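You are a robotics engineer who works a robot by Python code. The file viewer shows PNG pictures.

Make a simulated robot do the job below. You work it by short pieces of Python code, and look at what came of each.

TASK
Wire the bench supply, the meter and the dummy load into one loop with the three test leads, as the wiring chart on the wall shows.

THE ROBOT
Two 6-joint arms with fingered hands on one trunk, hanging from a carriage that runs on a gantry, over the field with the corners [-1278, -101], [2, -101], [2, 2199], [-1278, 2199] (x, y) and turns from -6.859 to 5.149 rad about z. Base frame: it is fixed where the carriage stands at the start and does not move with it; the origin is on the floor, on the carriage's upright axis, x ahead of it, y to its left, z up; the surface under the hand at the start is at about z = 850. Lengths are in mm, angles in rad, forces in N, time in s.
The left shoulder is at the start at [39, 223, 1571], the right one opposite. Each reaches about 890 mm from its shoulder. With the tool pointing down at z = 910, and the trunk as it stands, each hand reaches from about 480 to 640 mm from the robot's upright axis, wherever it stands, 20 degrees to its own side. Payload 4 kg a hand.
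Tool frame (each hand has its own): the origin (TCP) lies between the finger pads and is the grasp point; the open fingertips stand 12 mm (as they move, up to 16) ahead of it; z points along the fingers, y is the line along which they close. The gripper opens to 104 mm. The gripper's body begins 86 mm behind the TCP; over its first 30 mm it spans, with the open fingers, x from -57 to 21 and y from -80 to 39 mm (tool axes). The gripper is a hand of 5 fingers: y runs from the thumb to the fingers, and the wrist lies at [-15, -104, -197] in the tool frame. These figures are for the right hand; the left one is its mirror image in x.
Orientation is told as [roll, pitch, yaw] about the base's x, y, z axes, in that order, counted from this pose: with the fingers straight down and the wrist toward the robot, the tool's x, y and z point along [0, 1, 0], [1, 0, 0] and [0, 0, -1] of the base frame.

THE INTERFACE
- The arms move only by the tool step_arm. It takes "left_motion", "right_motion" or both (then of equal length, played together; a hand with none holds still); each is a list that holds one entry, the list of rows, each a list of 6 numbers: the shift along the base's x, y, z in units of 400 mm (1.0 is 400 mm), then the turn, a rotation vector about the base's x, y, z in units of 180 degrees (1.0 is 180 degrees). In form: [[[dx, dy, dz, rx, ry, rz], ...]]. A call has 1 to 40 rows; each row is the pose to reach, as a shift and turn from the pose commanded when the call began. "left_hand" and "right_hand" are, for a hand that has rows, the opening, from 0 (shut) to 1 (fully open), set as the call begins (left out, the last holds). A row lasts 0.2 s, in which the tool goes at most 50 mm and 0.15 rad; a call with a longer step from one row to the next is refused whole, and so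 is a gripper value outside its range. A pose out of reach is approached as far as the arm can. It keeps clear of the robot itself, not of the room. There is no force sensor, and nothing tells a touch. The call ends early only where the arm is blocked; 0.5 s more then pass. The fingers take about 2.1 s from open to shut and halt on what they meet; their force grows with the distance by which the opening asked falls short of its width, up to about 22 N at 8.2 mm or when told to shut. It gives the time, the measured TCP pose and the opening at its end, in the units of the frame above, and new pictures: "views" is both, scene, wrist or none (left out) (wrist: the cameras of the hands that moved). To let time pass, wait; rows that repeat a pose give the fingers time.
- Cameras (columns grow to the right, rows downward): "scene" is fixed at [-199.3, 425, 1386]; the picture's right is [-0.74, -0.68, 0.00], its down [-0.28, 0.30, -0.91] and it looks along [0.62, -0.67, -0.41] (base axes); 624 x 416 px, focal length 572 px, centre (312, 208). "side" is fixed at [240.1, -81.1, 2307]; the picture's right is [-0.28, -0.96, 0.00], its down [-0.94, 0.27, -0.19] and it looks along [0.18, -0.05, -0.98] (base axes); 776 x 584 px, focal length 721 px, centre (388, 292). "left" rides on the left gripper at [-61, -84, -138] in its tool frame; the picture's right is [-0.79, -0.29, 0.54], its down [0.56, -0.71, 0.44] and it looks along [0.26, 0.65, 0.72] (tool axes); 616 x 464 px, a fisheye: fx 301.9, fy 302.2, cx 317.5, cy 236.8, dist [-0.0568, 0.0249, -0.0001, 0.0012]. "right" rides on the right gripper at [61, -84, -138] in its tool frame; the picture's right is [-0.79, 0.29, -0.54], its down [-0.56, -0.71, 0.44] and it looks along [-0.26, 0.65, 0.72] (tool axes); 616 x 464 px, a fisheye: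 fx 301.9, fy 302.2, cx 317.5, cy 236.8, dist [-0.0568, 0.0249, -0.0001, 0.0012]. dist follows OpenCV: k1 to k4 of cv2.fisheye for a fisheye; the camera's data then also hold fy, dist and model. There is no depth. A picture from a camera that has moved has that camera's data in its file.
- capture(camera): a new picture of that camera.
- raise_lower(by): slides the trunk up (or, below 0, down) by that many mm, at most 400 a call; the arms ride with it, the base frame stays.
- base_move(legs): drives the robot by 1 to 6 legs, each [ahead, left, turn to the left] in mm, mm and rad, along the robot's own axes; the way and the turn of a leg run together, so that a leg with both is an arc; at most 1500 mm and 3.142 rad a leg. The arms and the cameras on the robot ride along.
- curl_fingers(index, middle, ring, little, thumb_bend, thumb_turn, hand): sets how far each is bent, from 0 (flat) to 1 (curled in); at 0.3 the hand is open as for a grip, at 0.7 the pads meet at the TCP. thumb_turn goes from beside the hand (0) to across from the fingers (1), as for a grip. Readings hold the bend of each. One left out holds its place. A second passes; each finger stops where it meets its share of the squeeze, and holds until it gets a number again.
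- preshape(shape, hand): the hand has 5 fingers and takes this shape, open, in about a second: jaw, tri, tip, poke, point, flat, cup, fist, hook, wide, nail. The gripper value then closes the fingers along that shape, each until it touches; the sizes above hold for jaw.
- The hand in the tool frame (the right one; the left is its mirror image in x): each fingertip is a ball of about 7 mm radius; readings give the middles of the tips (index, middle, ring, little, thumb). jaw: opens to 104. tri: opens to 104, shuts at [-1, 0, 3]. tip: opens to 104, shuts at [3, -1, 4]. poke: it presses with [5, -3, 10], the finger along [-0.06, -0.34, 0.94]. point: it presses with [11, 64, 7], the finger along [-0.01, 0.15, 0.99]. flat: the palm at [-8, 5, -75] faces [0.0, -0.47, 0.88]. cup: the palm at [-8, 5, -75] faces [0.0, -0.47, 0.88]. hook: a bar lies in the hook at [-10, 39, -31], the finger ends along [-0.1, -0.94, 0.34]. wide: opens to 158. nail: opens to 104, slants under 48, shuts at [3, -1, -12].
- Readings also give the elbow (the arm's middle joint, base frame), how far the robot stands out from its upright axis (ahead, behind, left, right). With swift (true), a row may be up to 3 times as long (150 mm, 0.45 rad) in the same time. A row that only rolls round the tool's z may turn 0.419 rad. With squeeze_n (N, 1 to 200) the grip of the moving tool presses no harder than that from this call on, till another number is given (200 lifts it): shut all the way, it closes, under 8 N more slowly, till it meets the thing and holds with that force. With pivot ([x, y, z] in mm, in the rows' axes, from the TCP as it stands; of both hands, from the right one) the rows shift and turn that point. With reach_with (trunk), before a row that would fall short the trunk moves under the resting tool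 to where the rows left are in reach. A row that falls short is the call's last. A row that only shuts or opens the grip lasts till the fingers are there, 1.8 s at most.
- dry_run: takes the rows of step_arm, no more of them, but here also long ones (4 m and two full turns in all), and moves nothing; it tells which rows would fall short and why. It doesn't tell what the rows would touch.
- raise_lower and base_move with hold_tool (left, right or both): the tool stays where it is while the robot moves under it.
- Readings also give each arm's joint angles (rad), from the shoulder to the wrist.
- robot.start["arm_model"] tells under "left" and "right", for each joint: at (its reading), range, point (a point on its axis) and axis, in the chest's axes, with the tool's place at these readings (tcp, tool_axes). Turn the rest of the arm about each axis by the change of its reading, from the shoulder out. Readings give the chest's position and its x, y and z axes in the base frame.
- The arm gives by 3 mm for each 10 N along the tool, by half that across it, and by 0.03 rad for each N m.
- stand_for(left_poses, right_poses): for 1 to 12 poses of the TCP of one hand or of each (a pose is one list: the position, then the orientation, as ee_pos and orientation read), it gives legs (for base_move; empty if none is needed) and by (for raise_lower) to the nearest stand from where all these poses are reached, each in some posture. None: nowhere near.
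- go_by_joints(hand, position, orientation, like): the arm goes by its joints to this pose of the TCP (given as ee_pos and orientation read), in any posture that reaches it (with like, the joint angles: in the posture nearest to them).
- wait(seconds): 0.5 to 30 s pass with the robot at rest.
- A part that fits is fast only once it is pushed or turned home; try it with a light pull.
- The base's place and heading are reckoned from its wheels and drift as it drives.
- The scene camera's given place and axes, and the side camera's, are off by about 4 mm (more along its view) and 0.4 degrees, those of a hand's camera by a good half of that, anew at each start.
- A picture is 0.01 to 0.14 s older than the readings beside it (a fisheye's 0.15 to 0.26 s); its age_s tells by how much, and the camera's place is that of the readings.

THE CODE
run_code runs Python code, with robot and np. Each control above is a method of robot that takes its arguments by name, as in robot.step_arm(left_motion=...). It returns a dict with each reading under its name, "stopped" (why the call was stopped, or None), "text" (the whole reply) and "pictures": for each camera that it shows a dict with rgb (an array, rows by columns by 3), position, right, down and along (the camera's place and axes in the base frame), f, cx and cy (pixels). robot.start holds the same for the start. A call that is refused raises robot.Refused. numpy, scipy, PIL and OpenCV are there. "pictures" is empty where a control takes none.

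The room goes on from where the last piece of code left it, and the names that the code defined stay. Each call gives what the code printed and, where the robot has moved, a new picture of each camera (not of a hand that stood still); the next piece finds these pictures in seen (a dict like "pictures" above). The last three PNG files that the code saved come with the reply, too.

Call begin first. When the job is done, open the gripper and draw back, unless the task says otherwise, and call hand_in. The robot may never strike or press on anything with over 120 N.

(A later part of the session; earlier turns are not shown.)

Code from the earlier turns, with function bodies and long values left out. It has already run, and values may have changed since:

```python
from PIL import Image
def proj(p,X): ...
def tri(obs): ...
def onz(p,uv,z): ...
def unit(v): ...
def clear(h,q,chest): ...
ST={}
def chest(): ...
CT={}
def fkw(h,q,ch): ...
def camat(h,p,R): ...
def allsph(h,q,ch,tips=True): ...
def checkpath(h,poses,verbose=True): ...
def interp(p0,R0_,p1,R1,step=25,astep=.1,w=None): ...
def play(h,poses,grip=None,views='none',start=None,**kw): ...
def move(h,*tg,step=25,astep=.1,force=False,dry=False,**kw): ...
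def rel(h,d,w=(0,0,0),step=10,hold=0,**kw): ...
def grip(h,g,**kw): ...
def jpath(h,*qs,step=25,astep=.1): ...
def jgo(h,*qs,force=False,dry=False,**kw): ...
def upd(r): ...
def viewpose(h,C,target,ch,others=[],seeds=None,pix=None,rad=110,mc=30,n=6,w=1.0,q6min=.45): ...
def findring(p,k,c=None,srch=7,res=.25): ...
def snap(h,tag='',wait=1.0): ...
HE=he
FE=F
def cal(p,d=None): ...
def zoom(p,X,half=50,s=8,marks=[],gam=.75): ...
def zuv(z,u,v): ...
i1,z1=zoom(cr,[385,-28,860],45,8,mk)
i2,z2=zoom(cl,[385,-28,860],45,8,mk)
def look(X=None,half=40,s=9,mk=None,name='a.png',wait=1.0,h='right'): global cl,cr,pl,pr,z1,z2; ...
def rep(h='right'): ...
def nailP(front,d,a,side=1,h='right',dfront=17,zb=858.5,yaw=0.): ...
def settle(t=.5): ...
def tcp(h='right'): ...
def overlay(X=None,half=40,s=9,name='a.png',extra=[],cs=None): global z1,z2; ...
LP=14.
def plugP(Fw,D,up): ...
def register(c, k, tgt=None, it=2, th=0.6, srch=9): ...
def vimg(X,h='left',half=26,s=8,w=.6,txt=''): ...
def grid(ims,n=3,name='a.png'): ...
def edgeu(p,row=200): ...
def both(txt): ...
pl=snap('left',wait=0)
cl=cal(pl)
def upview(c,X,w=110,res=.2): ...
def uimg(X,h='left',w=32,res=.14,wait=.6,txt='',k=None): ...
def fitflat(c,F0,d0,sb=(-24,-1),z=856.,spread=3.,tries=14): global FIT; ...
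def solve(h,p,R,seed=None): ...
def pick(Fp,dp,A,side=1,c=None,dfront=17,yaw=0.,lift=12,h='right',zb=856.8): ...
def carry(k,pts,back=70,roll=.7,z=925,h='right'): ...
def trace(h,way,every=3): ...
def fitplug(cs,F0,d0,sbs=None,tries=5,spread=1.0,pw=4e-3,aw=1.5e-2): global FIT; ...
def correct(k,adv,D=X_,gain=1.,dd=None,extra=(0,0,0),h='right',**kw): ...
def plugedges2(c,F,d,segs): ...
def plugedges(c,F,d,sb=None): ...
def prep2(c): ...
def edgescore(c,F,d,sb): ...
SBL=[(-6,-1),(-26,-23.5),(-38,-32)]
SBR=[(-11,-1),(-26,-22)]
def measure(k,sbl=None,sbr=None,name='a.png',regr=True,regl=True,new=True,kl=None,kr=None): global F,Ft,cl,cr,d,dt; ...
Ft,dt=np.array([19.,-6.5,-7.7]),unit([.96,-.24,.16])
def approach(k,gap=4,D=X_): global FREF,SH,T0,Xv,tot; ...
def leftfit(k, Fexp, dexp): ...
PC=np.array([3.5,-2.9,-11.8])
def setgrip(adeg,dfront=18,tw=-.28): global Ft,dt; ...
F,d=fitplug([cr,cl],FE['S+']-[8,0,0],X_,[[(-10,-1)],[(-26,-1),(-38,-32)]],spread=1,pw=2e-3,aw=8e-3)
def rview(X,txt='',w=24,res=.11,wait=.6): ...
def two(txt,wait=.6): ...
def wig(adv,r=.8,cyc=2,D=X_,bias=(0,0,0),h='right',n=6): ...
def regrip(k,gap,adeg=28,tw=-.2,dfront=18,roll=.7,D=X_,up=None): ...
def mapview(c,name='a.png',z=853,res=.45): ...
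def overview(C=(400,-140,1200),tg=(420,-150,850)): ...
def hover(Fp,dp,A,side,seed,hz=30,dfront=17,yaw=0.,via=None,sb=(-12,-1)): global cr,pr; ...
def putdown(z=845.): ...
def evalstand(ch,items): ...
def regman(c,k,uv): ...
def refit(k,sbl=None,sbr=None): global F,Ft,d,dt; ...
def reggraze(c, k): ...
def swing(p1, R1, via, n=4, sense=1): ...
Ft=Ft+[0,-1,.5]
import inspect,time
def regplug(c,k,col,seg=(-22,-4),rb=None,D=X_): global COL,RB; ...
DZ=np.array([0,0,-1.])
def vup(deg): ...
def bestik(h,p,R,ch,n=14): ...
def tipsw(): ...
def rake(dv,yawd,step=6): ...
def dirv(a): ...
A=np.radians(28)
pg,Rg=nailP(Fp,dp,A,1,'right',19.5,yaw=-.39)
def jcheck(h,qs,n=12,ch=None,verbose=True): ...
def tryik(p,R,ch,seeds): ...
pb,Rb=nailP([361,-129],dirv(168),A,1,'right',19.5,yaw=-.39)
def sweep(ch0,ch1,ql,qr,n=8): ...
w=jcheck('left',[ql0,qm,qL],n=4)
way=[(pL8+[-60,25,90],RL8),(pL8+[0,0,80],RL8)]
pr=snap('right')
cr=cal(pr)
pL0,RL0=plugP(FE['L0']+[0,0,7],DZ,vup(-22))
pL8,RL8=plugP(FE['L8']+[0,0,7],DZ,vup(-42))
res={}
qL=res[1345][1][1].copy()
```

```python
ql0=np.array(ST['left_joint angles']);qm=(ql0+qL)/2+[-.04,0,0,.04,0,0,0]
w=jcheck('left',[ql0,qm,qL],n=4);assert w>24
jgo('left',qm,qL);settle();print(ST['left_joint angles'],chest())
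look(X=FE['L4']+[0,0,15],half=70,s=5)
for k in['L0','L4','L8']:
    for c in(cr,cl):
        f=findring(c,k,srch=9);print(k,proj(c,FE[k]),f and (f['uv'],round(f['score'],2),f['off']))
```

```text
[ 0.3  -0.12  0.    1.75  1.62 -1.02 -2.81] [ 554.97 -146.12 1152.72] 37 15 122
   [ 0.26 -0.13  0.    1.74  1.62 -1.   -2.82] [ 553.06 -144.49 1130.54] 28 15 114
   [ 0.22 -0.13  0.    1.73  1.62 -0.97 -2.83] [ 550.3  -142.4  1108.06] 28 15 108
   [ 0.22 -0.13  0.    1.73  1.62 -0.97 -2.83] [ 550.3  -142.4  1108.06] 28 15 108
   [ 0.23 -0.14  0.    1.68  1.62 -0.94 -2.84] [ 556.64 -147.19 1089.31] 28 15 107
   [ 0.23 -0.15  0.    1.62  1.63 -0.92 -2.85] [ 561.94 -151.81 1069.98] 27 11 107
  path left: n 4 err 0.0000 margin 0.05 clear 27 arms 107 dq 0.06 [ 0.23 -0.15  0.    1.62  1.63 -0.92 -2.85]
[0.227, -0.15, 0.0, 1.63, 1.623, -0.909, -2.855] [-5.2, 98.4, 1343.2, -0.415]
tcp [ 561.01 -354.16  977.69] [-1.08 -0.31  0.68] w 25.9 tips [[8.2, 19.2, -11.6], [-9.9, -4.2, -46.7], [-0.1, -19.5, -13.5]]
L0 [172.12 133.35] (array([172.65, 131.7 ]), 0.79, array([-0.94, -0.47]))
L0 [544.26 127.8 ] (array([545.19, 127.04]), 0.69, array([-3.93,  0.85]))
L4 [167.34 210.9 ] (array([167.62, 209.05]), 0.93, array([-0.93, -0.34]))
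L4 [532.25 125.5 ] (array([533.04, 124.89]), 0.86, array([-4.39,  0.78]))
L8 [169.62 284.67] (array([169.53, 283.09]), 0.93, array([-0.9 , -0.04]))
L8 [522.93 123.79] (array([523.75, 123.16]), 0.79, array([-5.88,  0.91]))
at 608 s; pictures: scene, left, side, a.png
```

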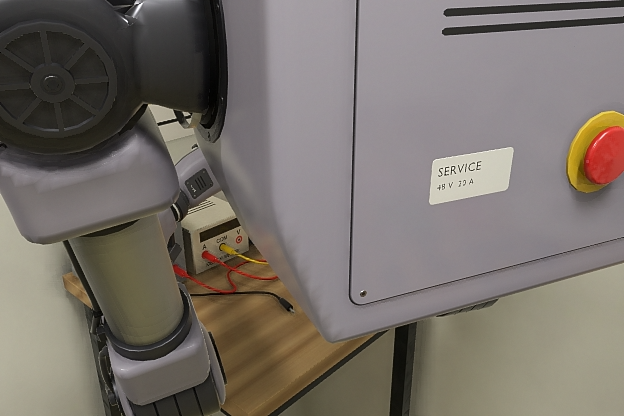

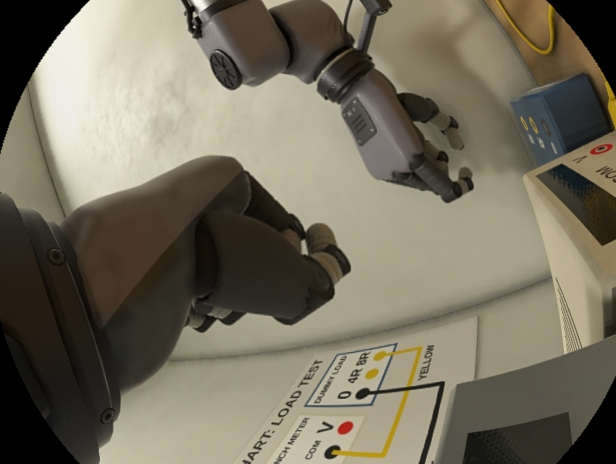

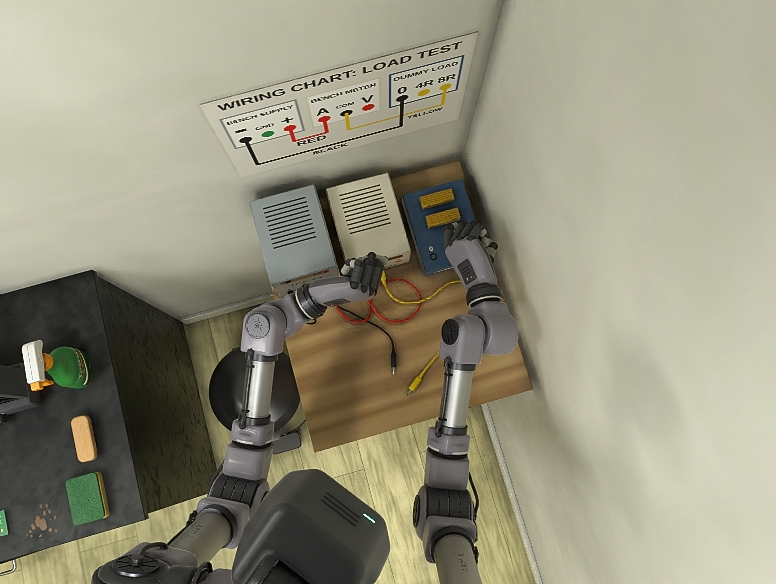

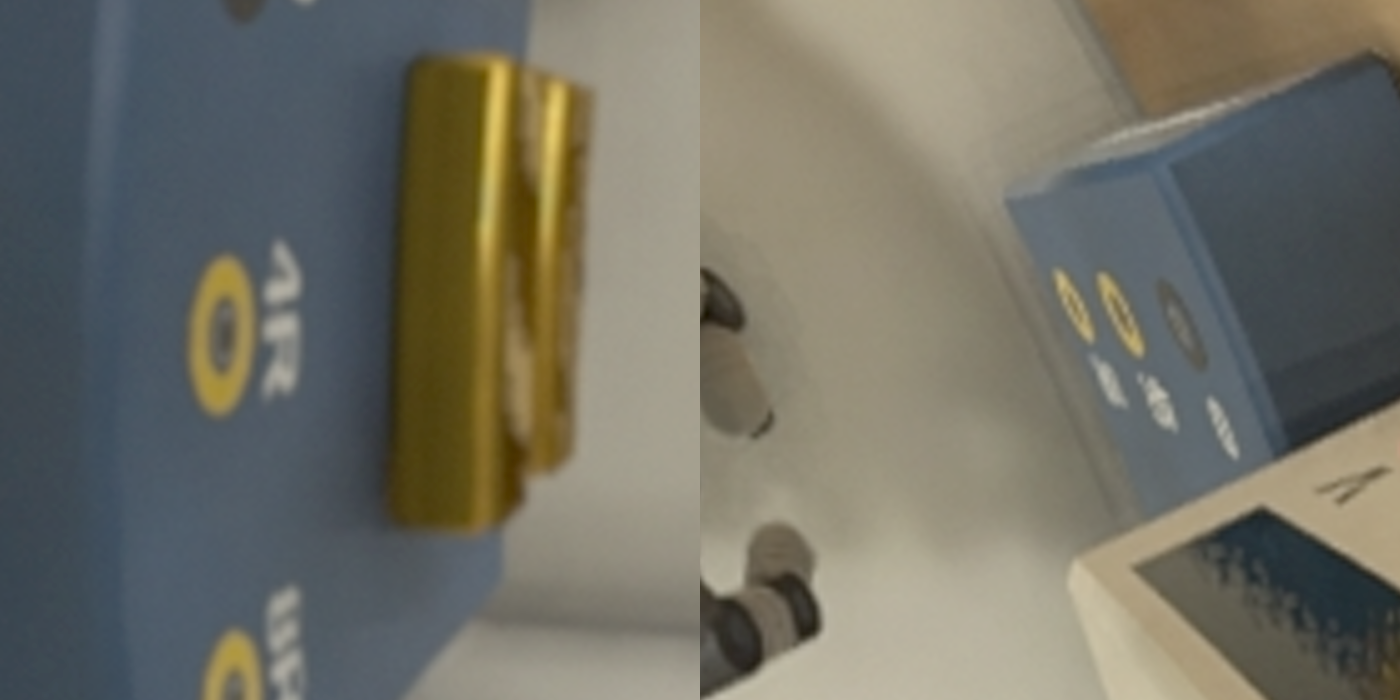

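```python
Fp=np.array([307.6,-147.5,856]);dp=dirv(131)
pg,Rg=nailP(Fp,dp,A,1,'right',19.5,yaw=-.39)
qh=solve('right',pg+[0,0,75],Rg,[.06,-.06,0,1.94,.71,-1.72,-.4]);q0=np.array(ST['right_joint angles'])
qm=(q0+qh)/2+[-.03,0,0,.1,0,0,0]
w=jcheck('right',[q0,qm,qh],n=6);assert w>20
jgo('right',qm,qh);move('right',(pg+[0,0,32],Rg),step=15)
pr=snap('right');cr=cal(pr);print(ST['right_joint angles'],chest())
Fp,dp=fitflat(cr,Fp,dp,sb=(-12,-1));overlay(cs=[cr],name='b.png')
```

```text
[ 0.32 -0.13  0.    1.51  0.47 -0.53 -1.61] [ 562.67 -352.07  977.93] 33 17 107
   [ 0.27 -0.12  0.    1.63  0.51 -0.74 -1.4 ] [ 537.21 -318.77  963.58] 38 11 100
   [ 0.22 -0.11  0.    1.75  0.55 -0.94 -1.18] [ 504.23 -283.25  954.32] 40 11 93
   [ 0.16 -0.1   0.    1.86  0.59 -1.15 -0.97] [ 464.02 -247.66  950.02] 43 11 86
   [ 0.16 -0.1   0.    1.86  0.59 -1.15 -0.97] [ 464.02 -247.66  950.02] 43 11 86
   [ 0.13 -0.08  0.    1.92  0.63 -1.35 -0.75] [ 421.21 -213.26  932.93] 45 11 95
   [ 0.1  -0.07  0.    1.97  0.67 -1.56 -0.54] [ 372.72 -183.39  923.27] 47 11 117
   [ 0.06 -0.06  0.    2.02  0.71 -1.77 -0.32] [ 320.61 -159.44  920.59] 50 11 140
  path right: n 17 err 0.0000 margin 0.08 clear 38 arms 86 dq 0.09 [ 0.06 -0.06  0.    2.02  0.71 -1.77 -0.32]
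  path right: n 3 err 0.0000 margin 0.14 clear 49 arms 148 dq 0.04 [ 0.04 -0.06  0.    1.91  0.7  -1.66 -0.41]
  off [-0.12  3.74  1.51] [ 0.09 -0.03 -0.26]
[0.038, -0.072, 0.0, 1.911, 0.686, -1.67, -0.41] [-5.2, 98.4, 1343.2, -0.415]
  flat fit -0.79 [ 308.5  -151.56  856.  ] [-0.65  0.76  0.  ]
at 614 s; pictures: scene, right, side, b.png
```

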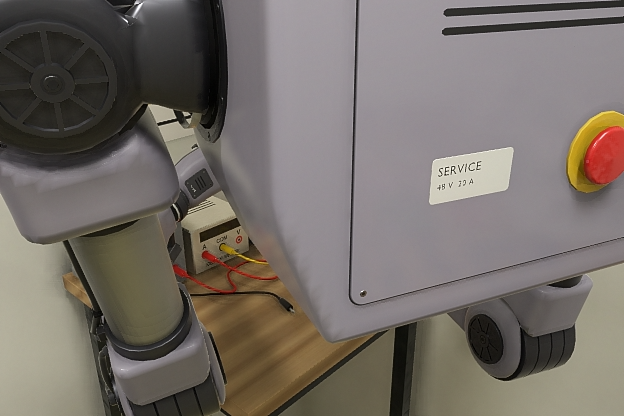

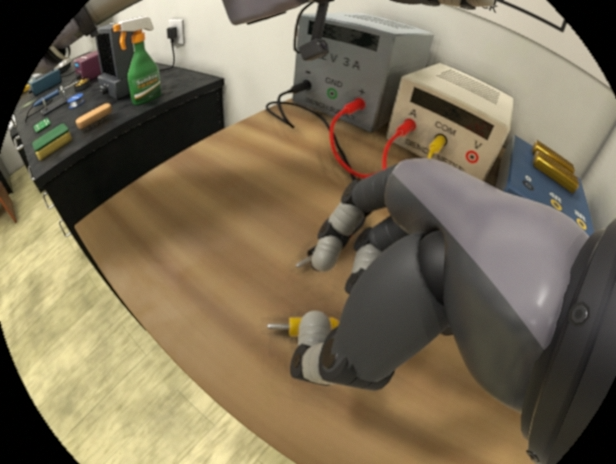

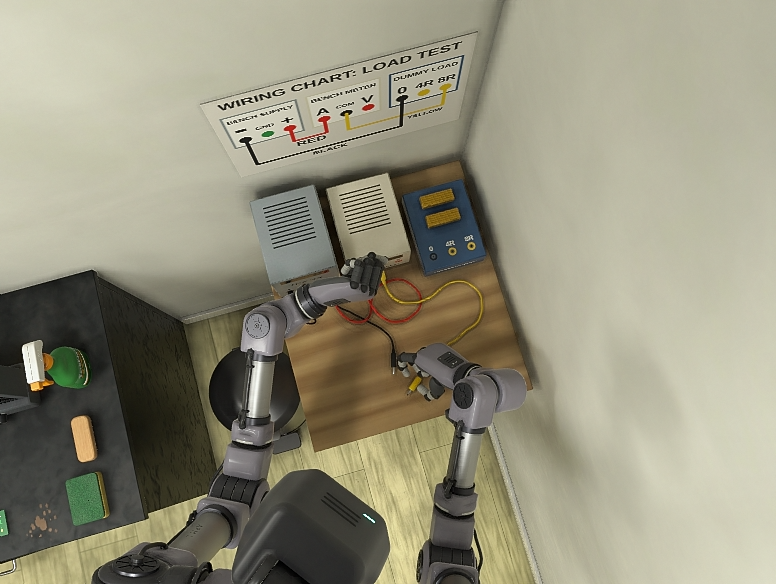

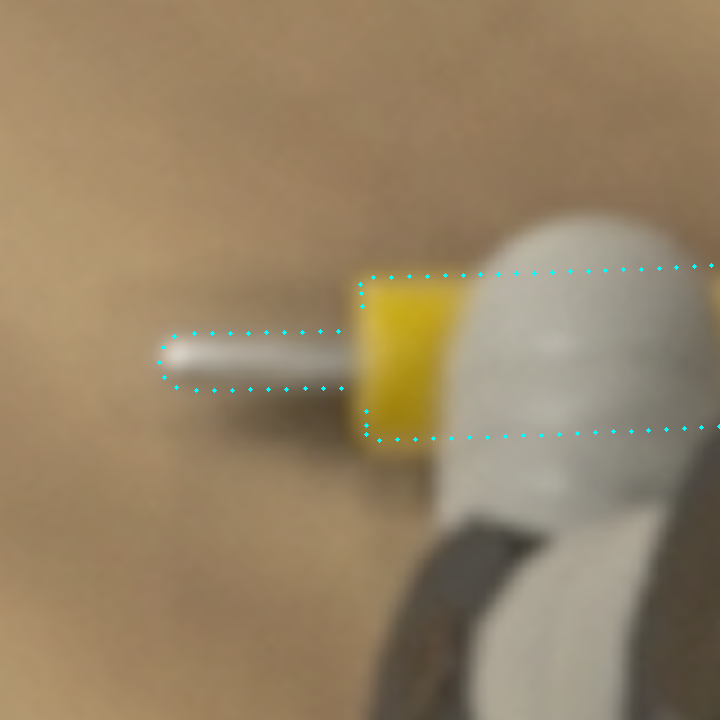

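```python
t,R=cr['tool'];pg,Rg=nailP(Fp,dp,A,1,'right',19.5,857.2,-.39);print(pg,np.array(ST['right_fingertips']))
play('right',interp(t,R,pg+[0,0,14],Rg,6,.05),start=(t,R));settle();print(tcp()[0]-pg)
for i in range(3):
    rel('right',[0,0,-3.3],step=2);settle();print(tcp()[0]-pg,np.array(ST['right_fingertips'])[1:4].tolist())
pr=snap('right');c=cal(pr);Image.fromarray(zoom(c,c['tool'][0],110,4)[0]).save('a.png')
ps=snap('scene',wait=0) if False else None
```

```text
[ 321.46 -163.56  844.29] [[  8.2  19.2 -11.6]
 [ -9.9  -4.2 -46.7]
 [-26.   -6.5 -54.9]
 [-41.7  -9.7 -62.1]
 [ -0.1 -19.5 -13.5]]
[ 0.61 -1.62 13.82]
[ 0.75 -0.27 10.49] [[-9.9, -4.2, -46.7], [-26.0, -6.5, -54.9], [-41.7, -9.7, -62.1]]
[ 1.26 -2.04  7.97] [[-9.9, -4.2, -46.7], [-26.0, -6.5, -54.9], [-41.7, -9.7, -62.1]]
[ 0.7  -0.47  4.36] [[-9.9, -4.2, -46.7], [-26.0, -6.5, -54.9], [-41.7, -9.7, -62.1]]
at 620 s; pictures: scene, right, side, a.png
```

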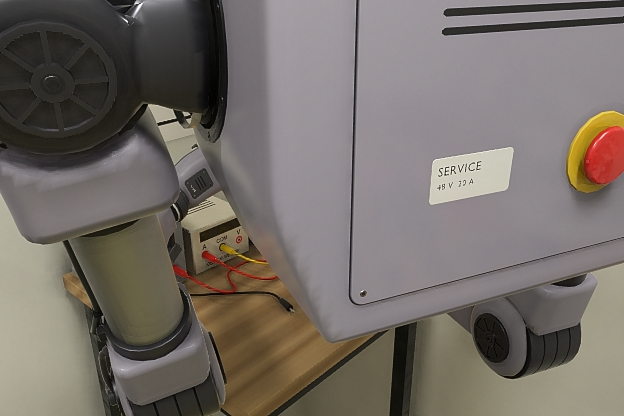

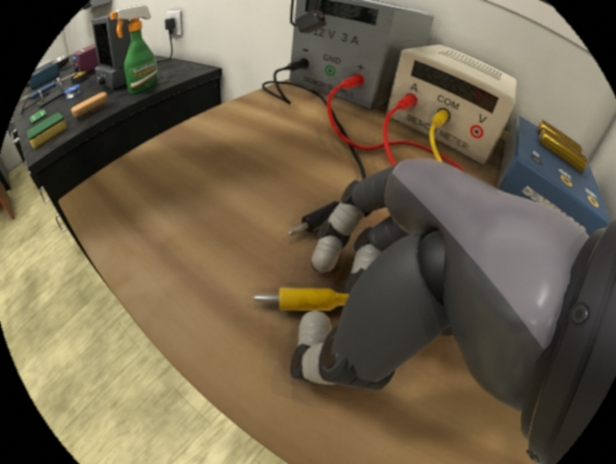

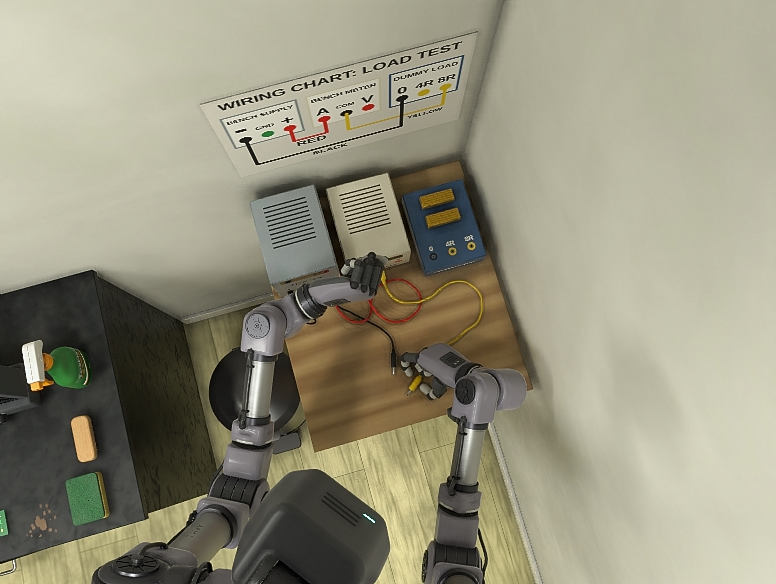

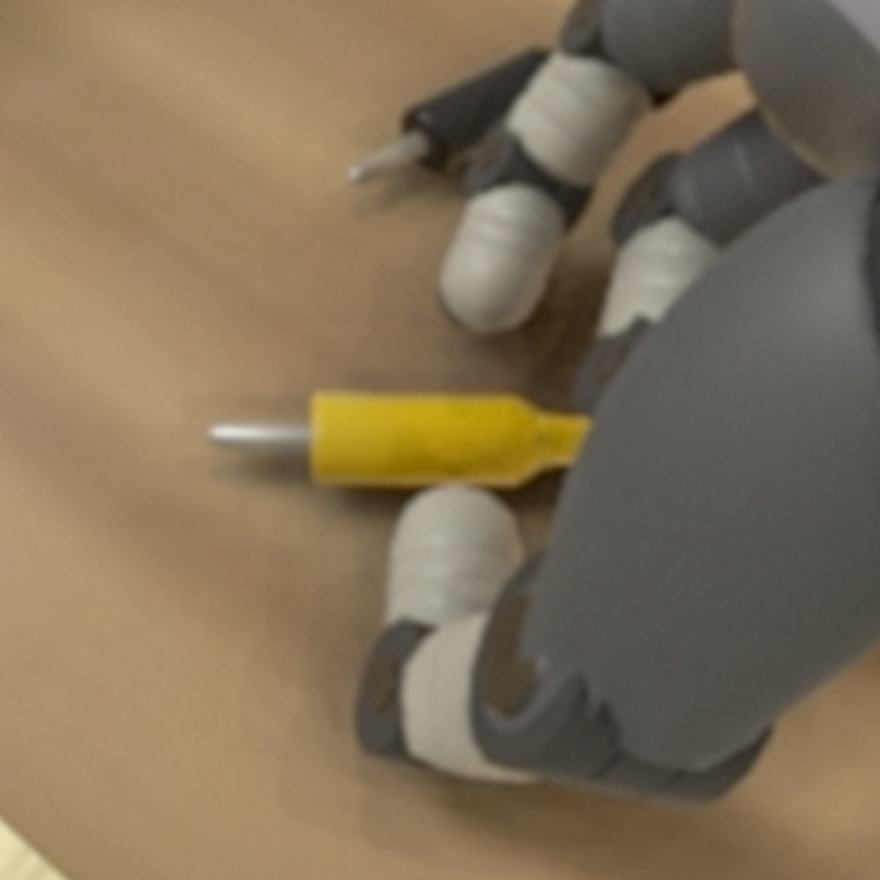

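```python
rel('right',[0,0,-4.3],step=2);settle();print(tcp()[0]-pg,np.array(ST['right_fingertips']).tolist())
grip('right',0.0,squeeze_n=5);settle(.8);rep();print(np.array(ST['right_fingertips']).tolist())
rel('right',[0,0,14],step=4)
pr=snap('right');cr=cal(pr);rep();Image.fromarray(zoom(cr,cr['tool'][0],70,6)[0]).save('a.png')
```

```text
[ 0.24 -2.87  1.41] [[8.2, 19.2, -11.6], [-9.9, -4.2, -46.7], [-26.0, -6.5, -54.9], [-41.7, -9.7, -62.1], [1.8, -19.4, -13.6]]
[321.9, -166.6, 846.3] [0.49, 0.002, 0.323] w 5.8 [[6.6, 5.9, -12.2], [-9.6, -3.5, -56.9], [1.3, -15.0, -13.1]]
[[6.6, 5.9, -12.2], [-9.6, -3.5, -56.9], [-27.0, -6.3, -64.2], [-40.8, -6.9, -68.9], [1.3, -15.0, -13.1]]
[321.9, -165.3, 859.1] [0.49, 0.0, 0.323] w 5.7 [[5.7, 7.1, -10.1], [-10.0, -4.8, -53.6], [1.3, -15.0, -13.1]]
at 626 s; pictures: scene, right, side, a.png
```

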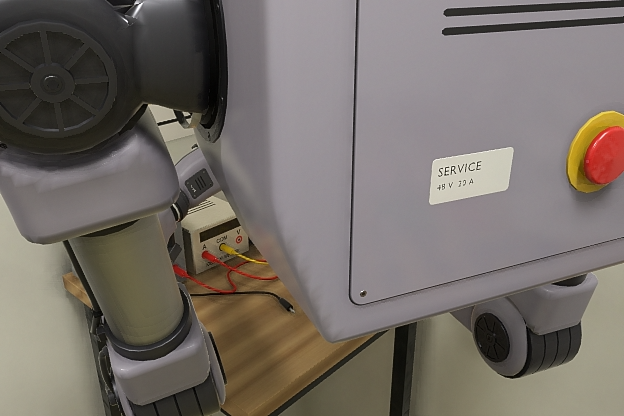

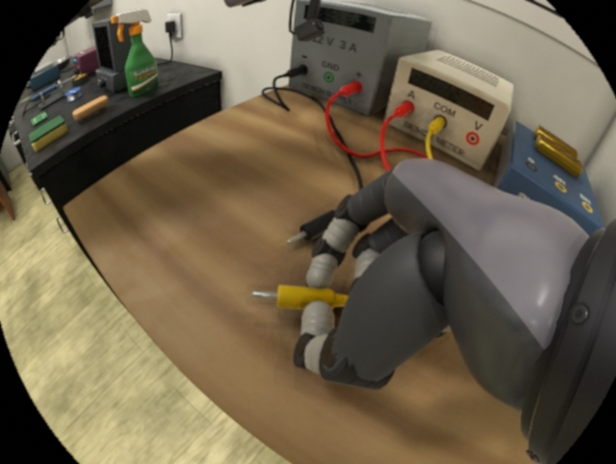

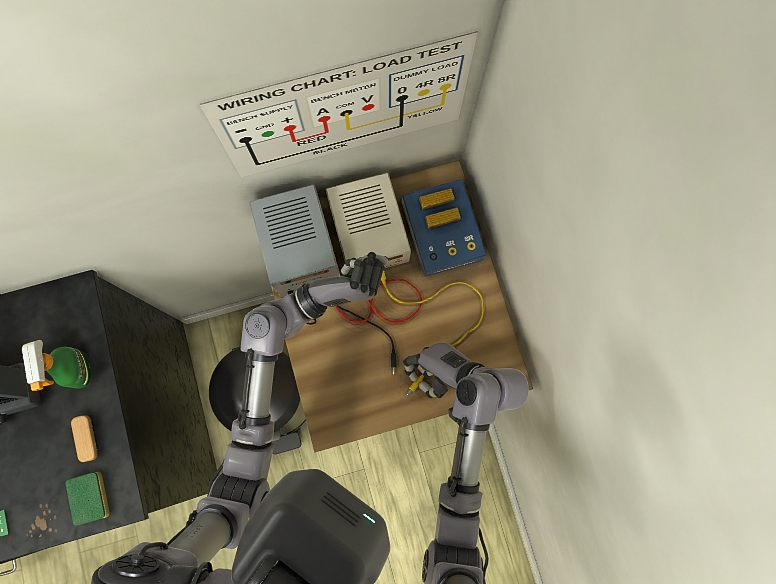

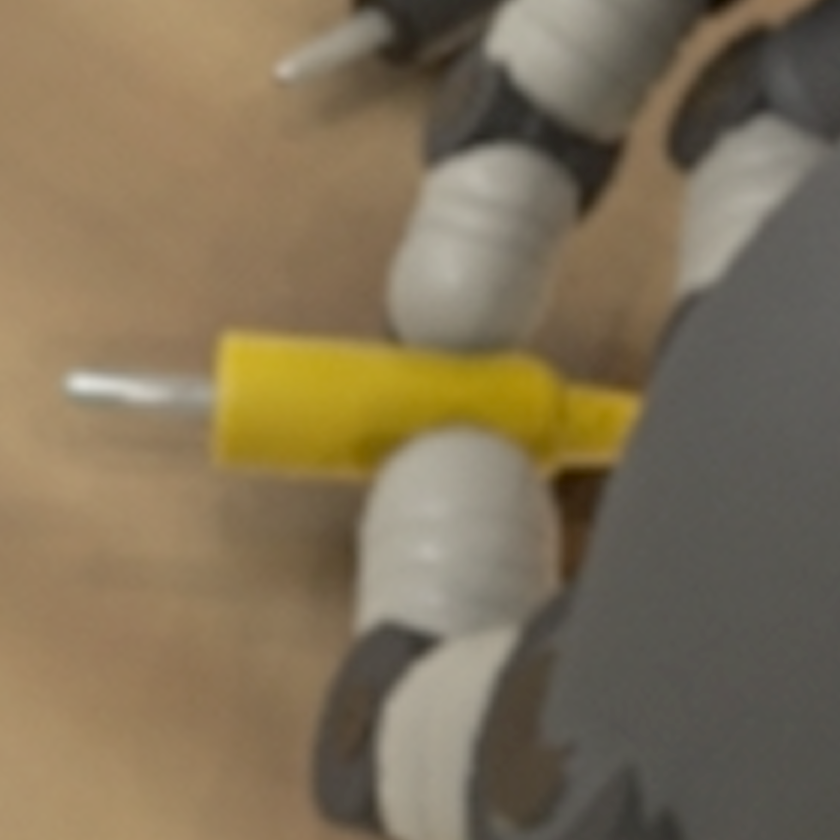

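```python
setgrip(27,20,-.3)
pA,RA=plugP(FE['L8']+[0,0,55],DZ,vup(-42))
qA=solve('right',pA,RA,[.3,-.1,0,1.45,.55,-.5,-1.6])
rel('right',[4,-4,30],step=8)
q0=np.array(ST['right_joint angles']);qm=(q0+qA)/2+[-.02,0,0,.13,0,0,0]
w=jcheck('right',[q0,qm,qA],n=6);assert w>20
P1=jpath('right',qm,step=12,astep=.05);print(checkpath('right',P1));play('right',P1)
pr=snap('right');cr=cal(pr);rep();Image.fromarray(zoom(cr,cr['tool'][0],70,6)[0]).save('a.png')
```

```text
[ 0.07 -0.04  0.    1.91  0.72 -1.68 -0.39] [ 327.68 -166.77  888.65] 25 18 153
   [ 0.1  -0.05  0.    1.88  0.68 -1.49 -0.6 ] [ 380.12 -192.1   899.65] 37 18 127
   [ 0.13 -0.07  0.    1.86  0.64 -1.29 -0.8 ] [ 428.64 -222.75  919.71] 40 11 105
   [ 0.17 -0.08  0.    1.84  0.61 -1.09 -1.01] [ 470.8  -257.25  948.96] 39 11 91
   [ 0.17 -0.08  0.    1.84  0.61 -1.09 -1.01] [ 470.8  -257.25  948.96] 39 11 91
   [ 0.21 -0.09  0.    1.73  0.57 -0.9  -1.22] [ 506.64 -290.54  952.77] 37 11 98
   [ 0.26 -0.11  0.    1.62  0.53 -0.7  -1.43] [ 535.77 -323.53  960.73] 36 11 105
   [ 0.31 -0.12  0.    1.52  0.5  -0.51 -1.64] [ 558.01 -354.37  972.95] 31 18 113
  path right: n 18 err 0.0000 margin 0.12 clear 39 arms 91 dq 0.04 [ 0.17 -0.08  0.    1.84  0.61 -1.09 -1.01]
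True
[470.7, -257.8, 950.0] [-0.321, -0.451, 0.524] w 4.5 [[5.2, 6.1, -12.1], [-10.6, -3.7, -52.9], [0.9, -14.9, -12.1]]
at 632 s; pictures: scene, right, side, a.png
```

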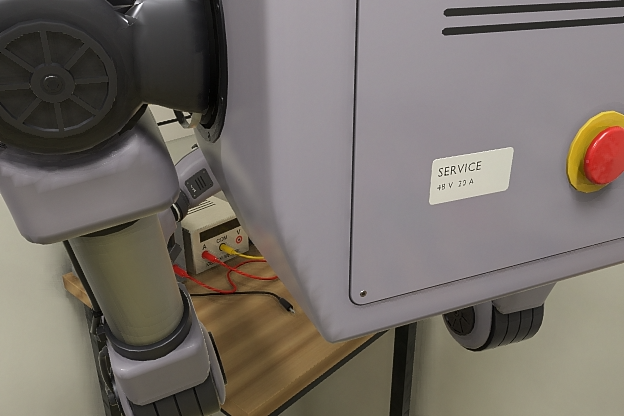

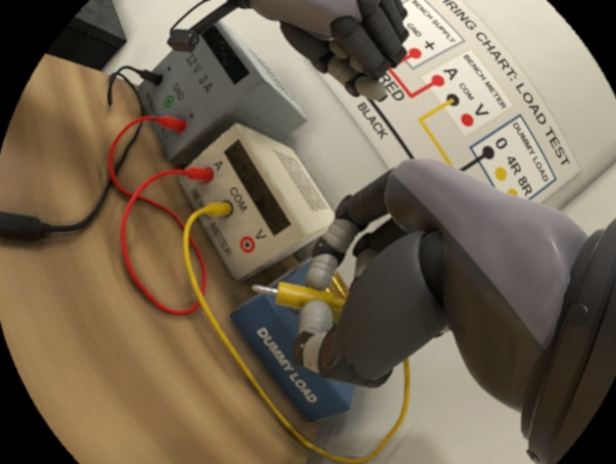

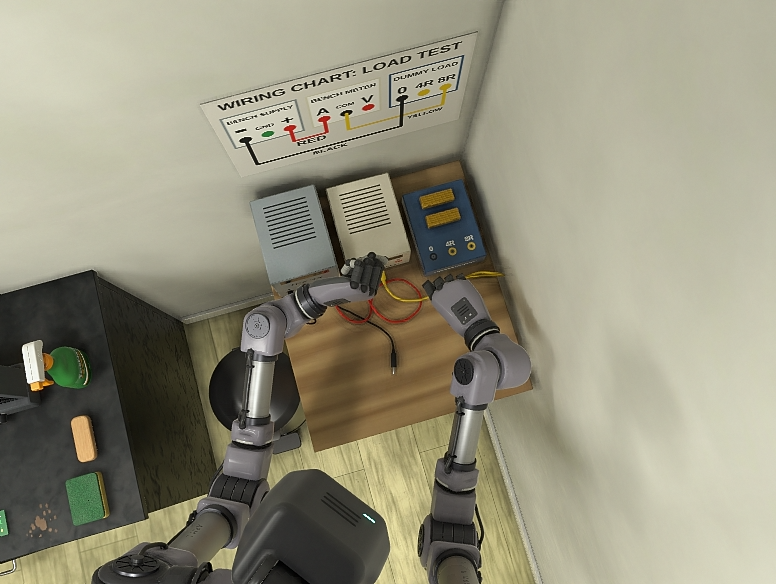

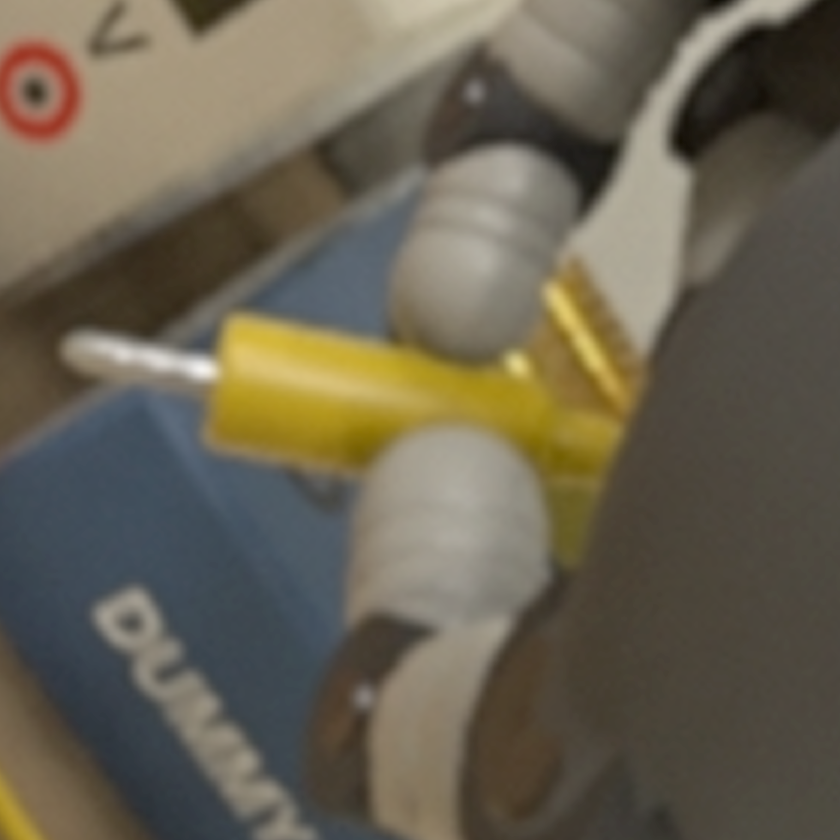

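```python
print(SBR,SBL)
SBR=[(-10,-1),(-26,-24)];SBL=[(-12,-1)]
def meas2(pw=2e-3,aw=2e-3,spread=1.5,new=True,name='a.png',tries=8):
    global F,d,Ft,dt,cr,cl
    if new:look(wait=.6)
    t,R=cr['tool']
    F,d=fitplug([cr,cl],cr['position']+R@(Ft-CT['right'][0]-HE['right'][:3]),R@dt,[SBR,SBL],tries=tries,spread=spread,pw=pw,aw=aw)
    Fr=FIT[0][0];Ft=R.T@(Fr-cr['position'])+CT['right'][0]+HE['right'][:3];dt=R.T@d
    print(' Ft',Ft,'dt',dt,'A %.0f'%np.degrees(np.arctan2(dt[2],dt[0])),'d',d*100,'F',F)
    overlay(X=F-d*8,name=name,half=45,s=8)
setgrip(15,20,-.3)
meas2()
Image.fromarray(pl['rgb']).resize((1232,928),Image.BICUBIC).save('b.png')
```

```text
[(-11, -1), (-26, -22)] [(-6, -1), (-26, -23.5), (-38, -32)]
tcp [ 470.4  -257.88  949.54] [-0.32 -0.45  0.52] w 4.5 tips [[5.2, 6.1, -12.1], [-10.6, -3.7, -52.9], [1.9, -15.2, -12.6]]
  fit score -2.18 axial split -1.7
 Ft [20.76 -9.06 -2.99] dt [ 0.92 -0.26  0.28] A 17 d [-38.49  68.56 -61.79] F [ 454.74 -243.83  942.77]
at 633 s; pictures: scene, side, a.png, b.png
```

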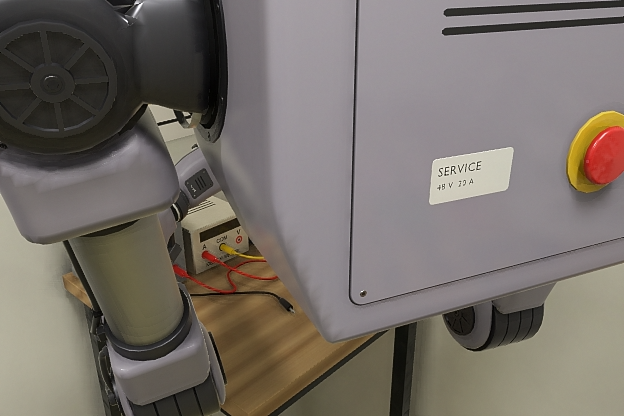

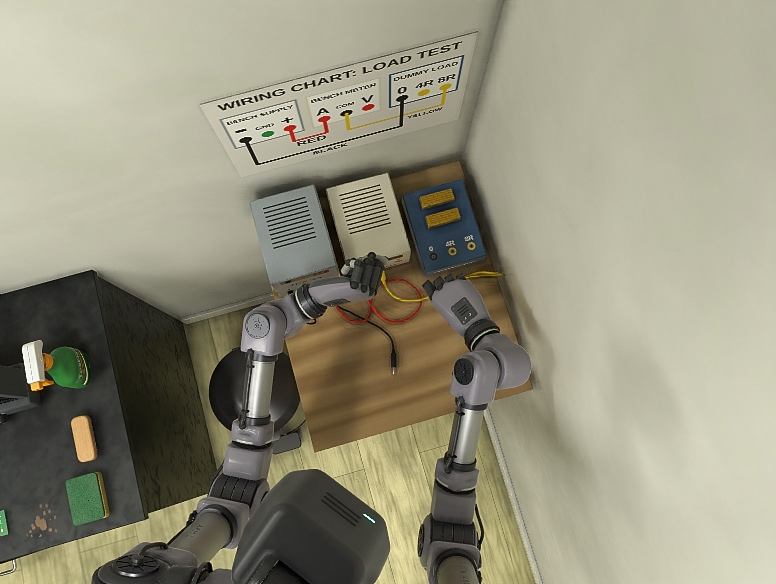

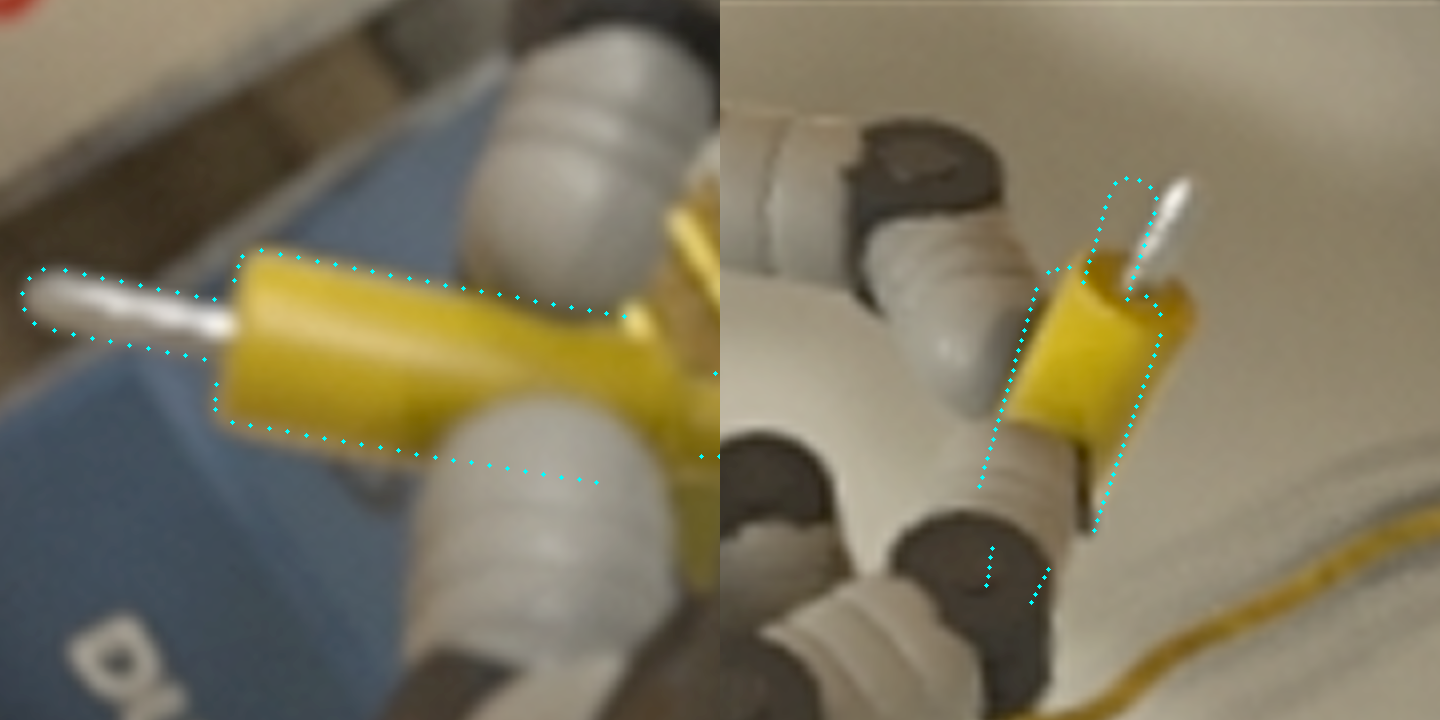

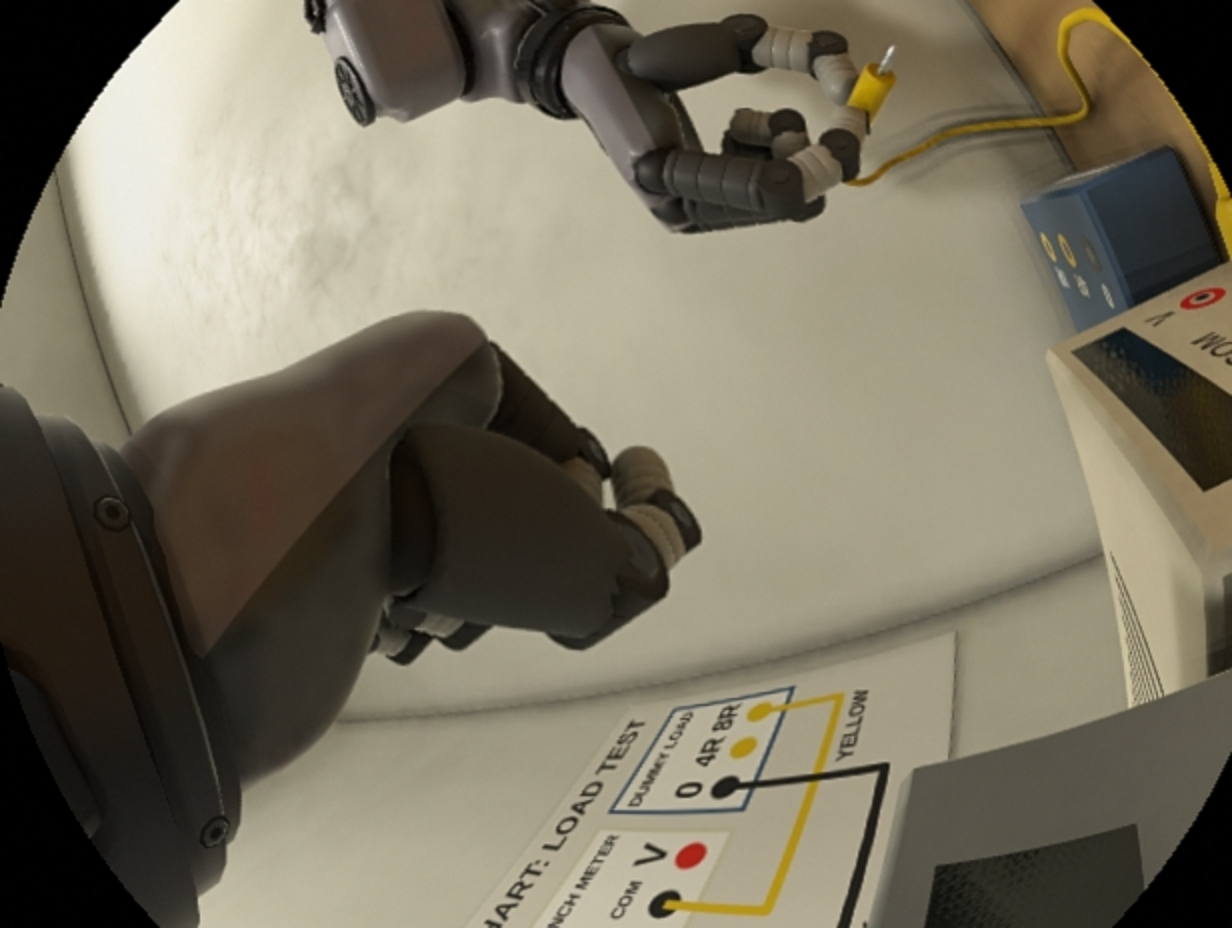

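```python
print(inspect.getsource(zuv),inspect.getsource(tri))
def manfit(rtip,rfront,ltip,lfront,s=8):
    global Ft,dt
    u=lambda z,p:np.array(z[:2])+np.array(p,float)/s
    T=tri([(cr,u(z1,rtip)),(cl,u(z2,ltip))]);Fm=tri([(cr,u(z1,rfront)),(cl,u(z2,lfront))]);print(T,Fm)
    T=T[0] if isinstance(T,tuple) else T;Fm=Fm[0] if isinstance(Fm,tuple) else Fm
    t,R=cr['tool'];Ft=R.T@(Fm-cr['position'])+CT['right'][0]+HE['right'][:3];dt=R.T@unit(T-Fm);print(Ft,dt)
try:
    manfit((22,292),(228,338),(465,180),(420,285))
    meas2(new=False,pw=4e-3,aw=4e-3,spread=.7)
    print('pinch offset',Ft-dt*((Ft-PC)@dt)-PC,(Ft-PC)@dt)
except Exception as e: print(repr(e))
```

```text
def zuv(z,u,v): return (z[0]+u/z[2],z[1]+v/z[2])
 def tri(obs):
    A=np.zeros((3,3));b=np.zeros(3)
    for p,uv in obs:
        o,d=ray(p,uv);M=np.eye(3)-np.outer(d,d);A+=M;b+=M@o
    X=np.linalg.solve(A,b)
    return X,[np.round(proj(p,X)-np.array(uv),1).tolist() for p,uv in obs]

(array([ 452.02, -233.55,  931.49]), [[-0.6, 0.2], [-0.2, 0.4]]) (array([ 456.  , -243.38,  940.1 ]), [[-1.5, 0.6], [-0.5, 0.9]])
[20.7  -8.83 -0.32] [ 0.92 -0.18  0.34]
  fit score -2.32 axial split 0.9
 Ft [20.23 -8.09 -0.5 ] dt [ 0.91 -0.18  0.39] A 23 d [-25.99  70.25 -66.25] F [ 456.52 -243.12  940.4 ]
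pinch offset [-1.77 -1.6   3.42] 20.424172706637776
at 633 s; pictures: a.png
```

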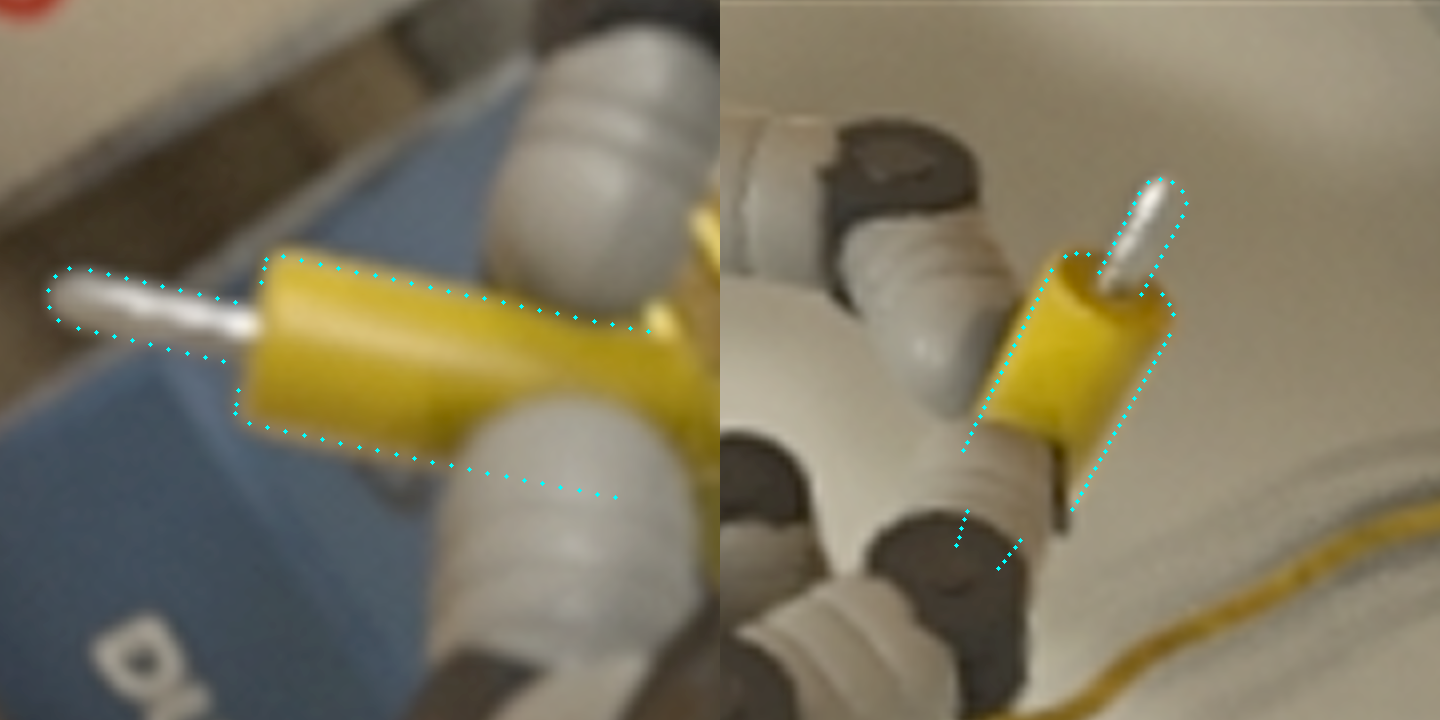

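```python
HD=-42
p1,R1=plugP(FE['L8']+[8,45,60],DZ,vup(HD));p2,R2=plugP(FE['L8']+[0,0,45],DZ,vup(HD))
trace('right',[(p1,R1),(p2,R2)])
move('right',(p1,R1),step=12,astep=.05);move('right',(p2,R2),step=8)
look(wait=.6)
print(register(cr,'L8')[0],register(cl,'L8')[0])
meas2(new=False,pw=2e-3,aw=3e-3);print('tip-sock',F+d*LP-FE['L8'])
Image.fromarray(pl['rgb'][:260,300:]).resize((316*4,260*4),Image.BICUBIC).save('b.png')
```

```text
0 [ 481.16 -263.04  953.19] [ 0.18 -0.11  0.    1.83  0.56 -1.06 -1.09] 0.000 44 11 [ 298.71 -302.51 1075.71   55.  ]
3 [ 512.52 -278.77  962.78] [ 0.21 -0.19  0.    1.76  0.43 -0.91 -1.34] 0.000 63 11 [ 318.46 -284.01 1072.8    55.  ]
6 [ 543.89 -294.5   972.36] [ 0.25 -0.2   0.    1.65  0.37 -0.72 -1.6 ] 0.067 65 11 [ 335.3  -281.71 1059.89   55.  ]
9 [ 560.8  -327.48  971.25] [ 0.29 -0.18  0.    1.54  0.44 -0.56 -1.8 ] 0.000 60 11 [ 352.55 -286.75 1039.75   55.  ]
  path right: n 17 err 0.0949 margin 0.00 clear 41 arms 71 dq 0.05 [ 0.28 -0.2   0.    1.56  0.37 -0.58 -1.79]
Traceback (most recent call last):
  File "code128", line 4, in <module>
    move('right',(p1,R1),step=12,astep=.05);move('right',(p2,R2),step=8)
    ~~~~^^^^^^^^^^^^^^^^^^^^^^^^^^^^^^^^^^^
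  File "code10", line 32, in move
    if not ok and not force: raise RuntimeError('path check failed')
                             ^^^^^^^^^^^^^^^^^^^^^^^^^^^^^^^^^^^^^^^
RuntimeError: path check failed
at 633 s; pictures: none, as the robot has not moved
```

```python
HD=-39
p1,R1=plugP(FE['L8']+[6,45,60],DZ,vup(-25));p2,R2=plugP(FE['L8']+[0,0,45],DZ,vup(HD))
trace('right',[(p1,R1),(p2,R2)])
assert move('right',(p1,R1),(p2,R2),dry=True)
move('right',(p1,R1),step=12,astep=.05);move('right',(p2,R2),step=8,astep=.05)
look(wait=.6)
print(register(cr,'L8')[0],register(cl,'L8')[0])
meas2(new=False,pw=2e-3,aw=3e-3);print('tip-sock',F+d*LP-FE['L8'])
Image.fromarray(pl['rgb'][:260,300:]).resize((316*4,260*4),Image.BICUBIC).save('b.png')
```

```text
0 [ 480.98 -262.73  953.19] [ 0.18 -0.08  0.    1.82  0.62 -1.06 -1.12] 0.000 39 11 [ 298.43 -308.49 1073.32   55.  ]
3 [ 511.82 -277.52  962.78] [ 0.22 -0.09  0.    1.75  0.65 -0.96 -1.44] 0.000 38 11 [ 316.93 -309.4  1066.56   55.  ]
6 [ 542.66 -292.31  972.36] [ 0.28 -0.08  0.    1.65  0.75 -0.87 -1.79] 0.000 31 11 [ 337.04 -315.74 1055.38   55.  ]
9 [ 561.12 -317.94  973.75] [ 0.31 -0.07  0.    1.56  0.78 -0.74 -2.  ] 0.000 25 11 [ 348.73 -321.99 1041.47   55.  ]
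  path right: n 12 err 0.0000 margin 0.11 clear 24 arms 78 dq 0.13 [ 0.31 -0.09  0.    1.52  0.62 -0.59 -1.87]
  path right: n 18 err 0.0000 margin 0.11 clear 24 arms 78 dq 0.07 [ 0.32 -0.06  0.    1.57  0.85 -0.81 -2.05]
  off [-0.41  0.67 -1.15] [ 0.2   0.43 -0.02]
  path right: n 7 err 0.0000 margin 0.11 clear 25 arms 84 dq 0.04 [ 0.31 -0.09  0.    1.52  0.62 -0.59 -1.87]
  off [1.27 2.   1.15] [ 0.04 -0.08 -0.26]
tcp [ 557.76 -347.47  964.73] [-1.17 -0.18  0.81] w 3.4 tips [[5.7, 7.1, -11.3], [-10.6, -3.7, -52.9], [1.2, -14.3, -13.1]]
[-0.18 -0.24 -0.36] [ 0.21 -0.2   1.1 ]
  fit score -2.07 axial split 0.5
 Ft [19.71 -7.68 -0.69] dt [ 0.93 -0.19  0.32] A 19 d [ -5.54   3.09 -99.8 ] F [ 548.48 -345.18  945.15]
tip-sock [ 0.12  2.43 31.98]
at 639 s; pictures: scene, right, side, a.png, b.png
```

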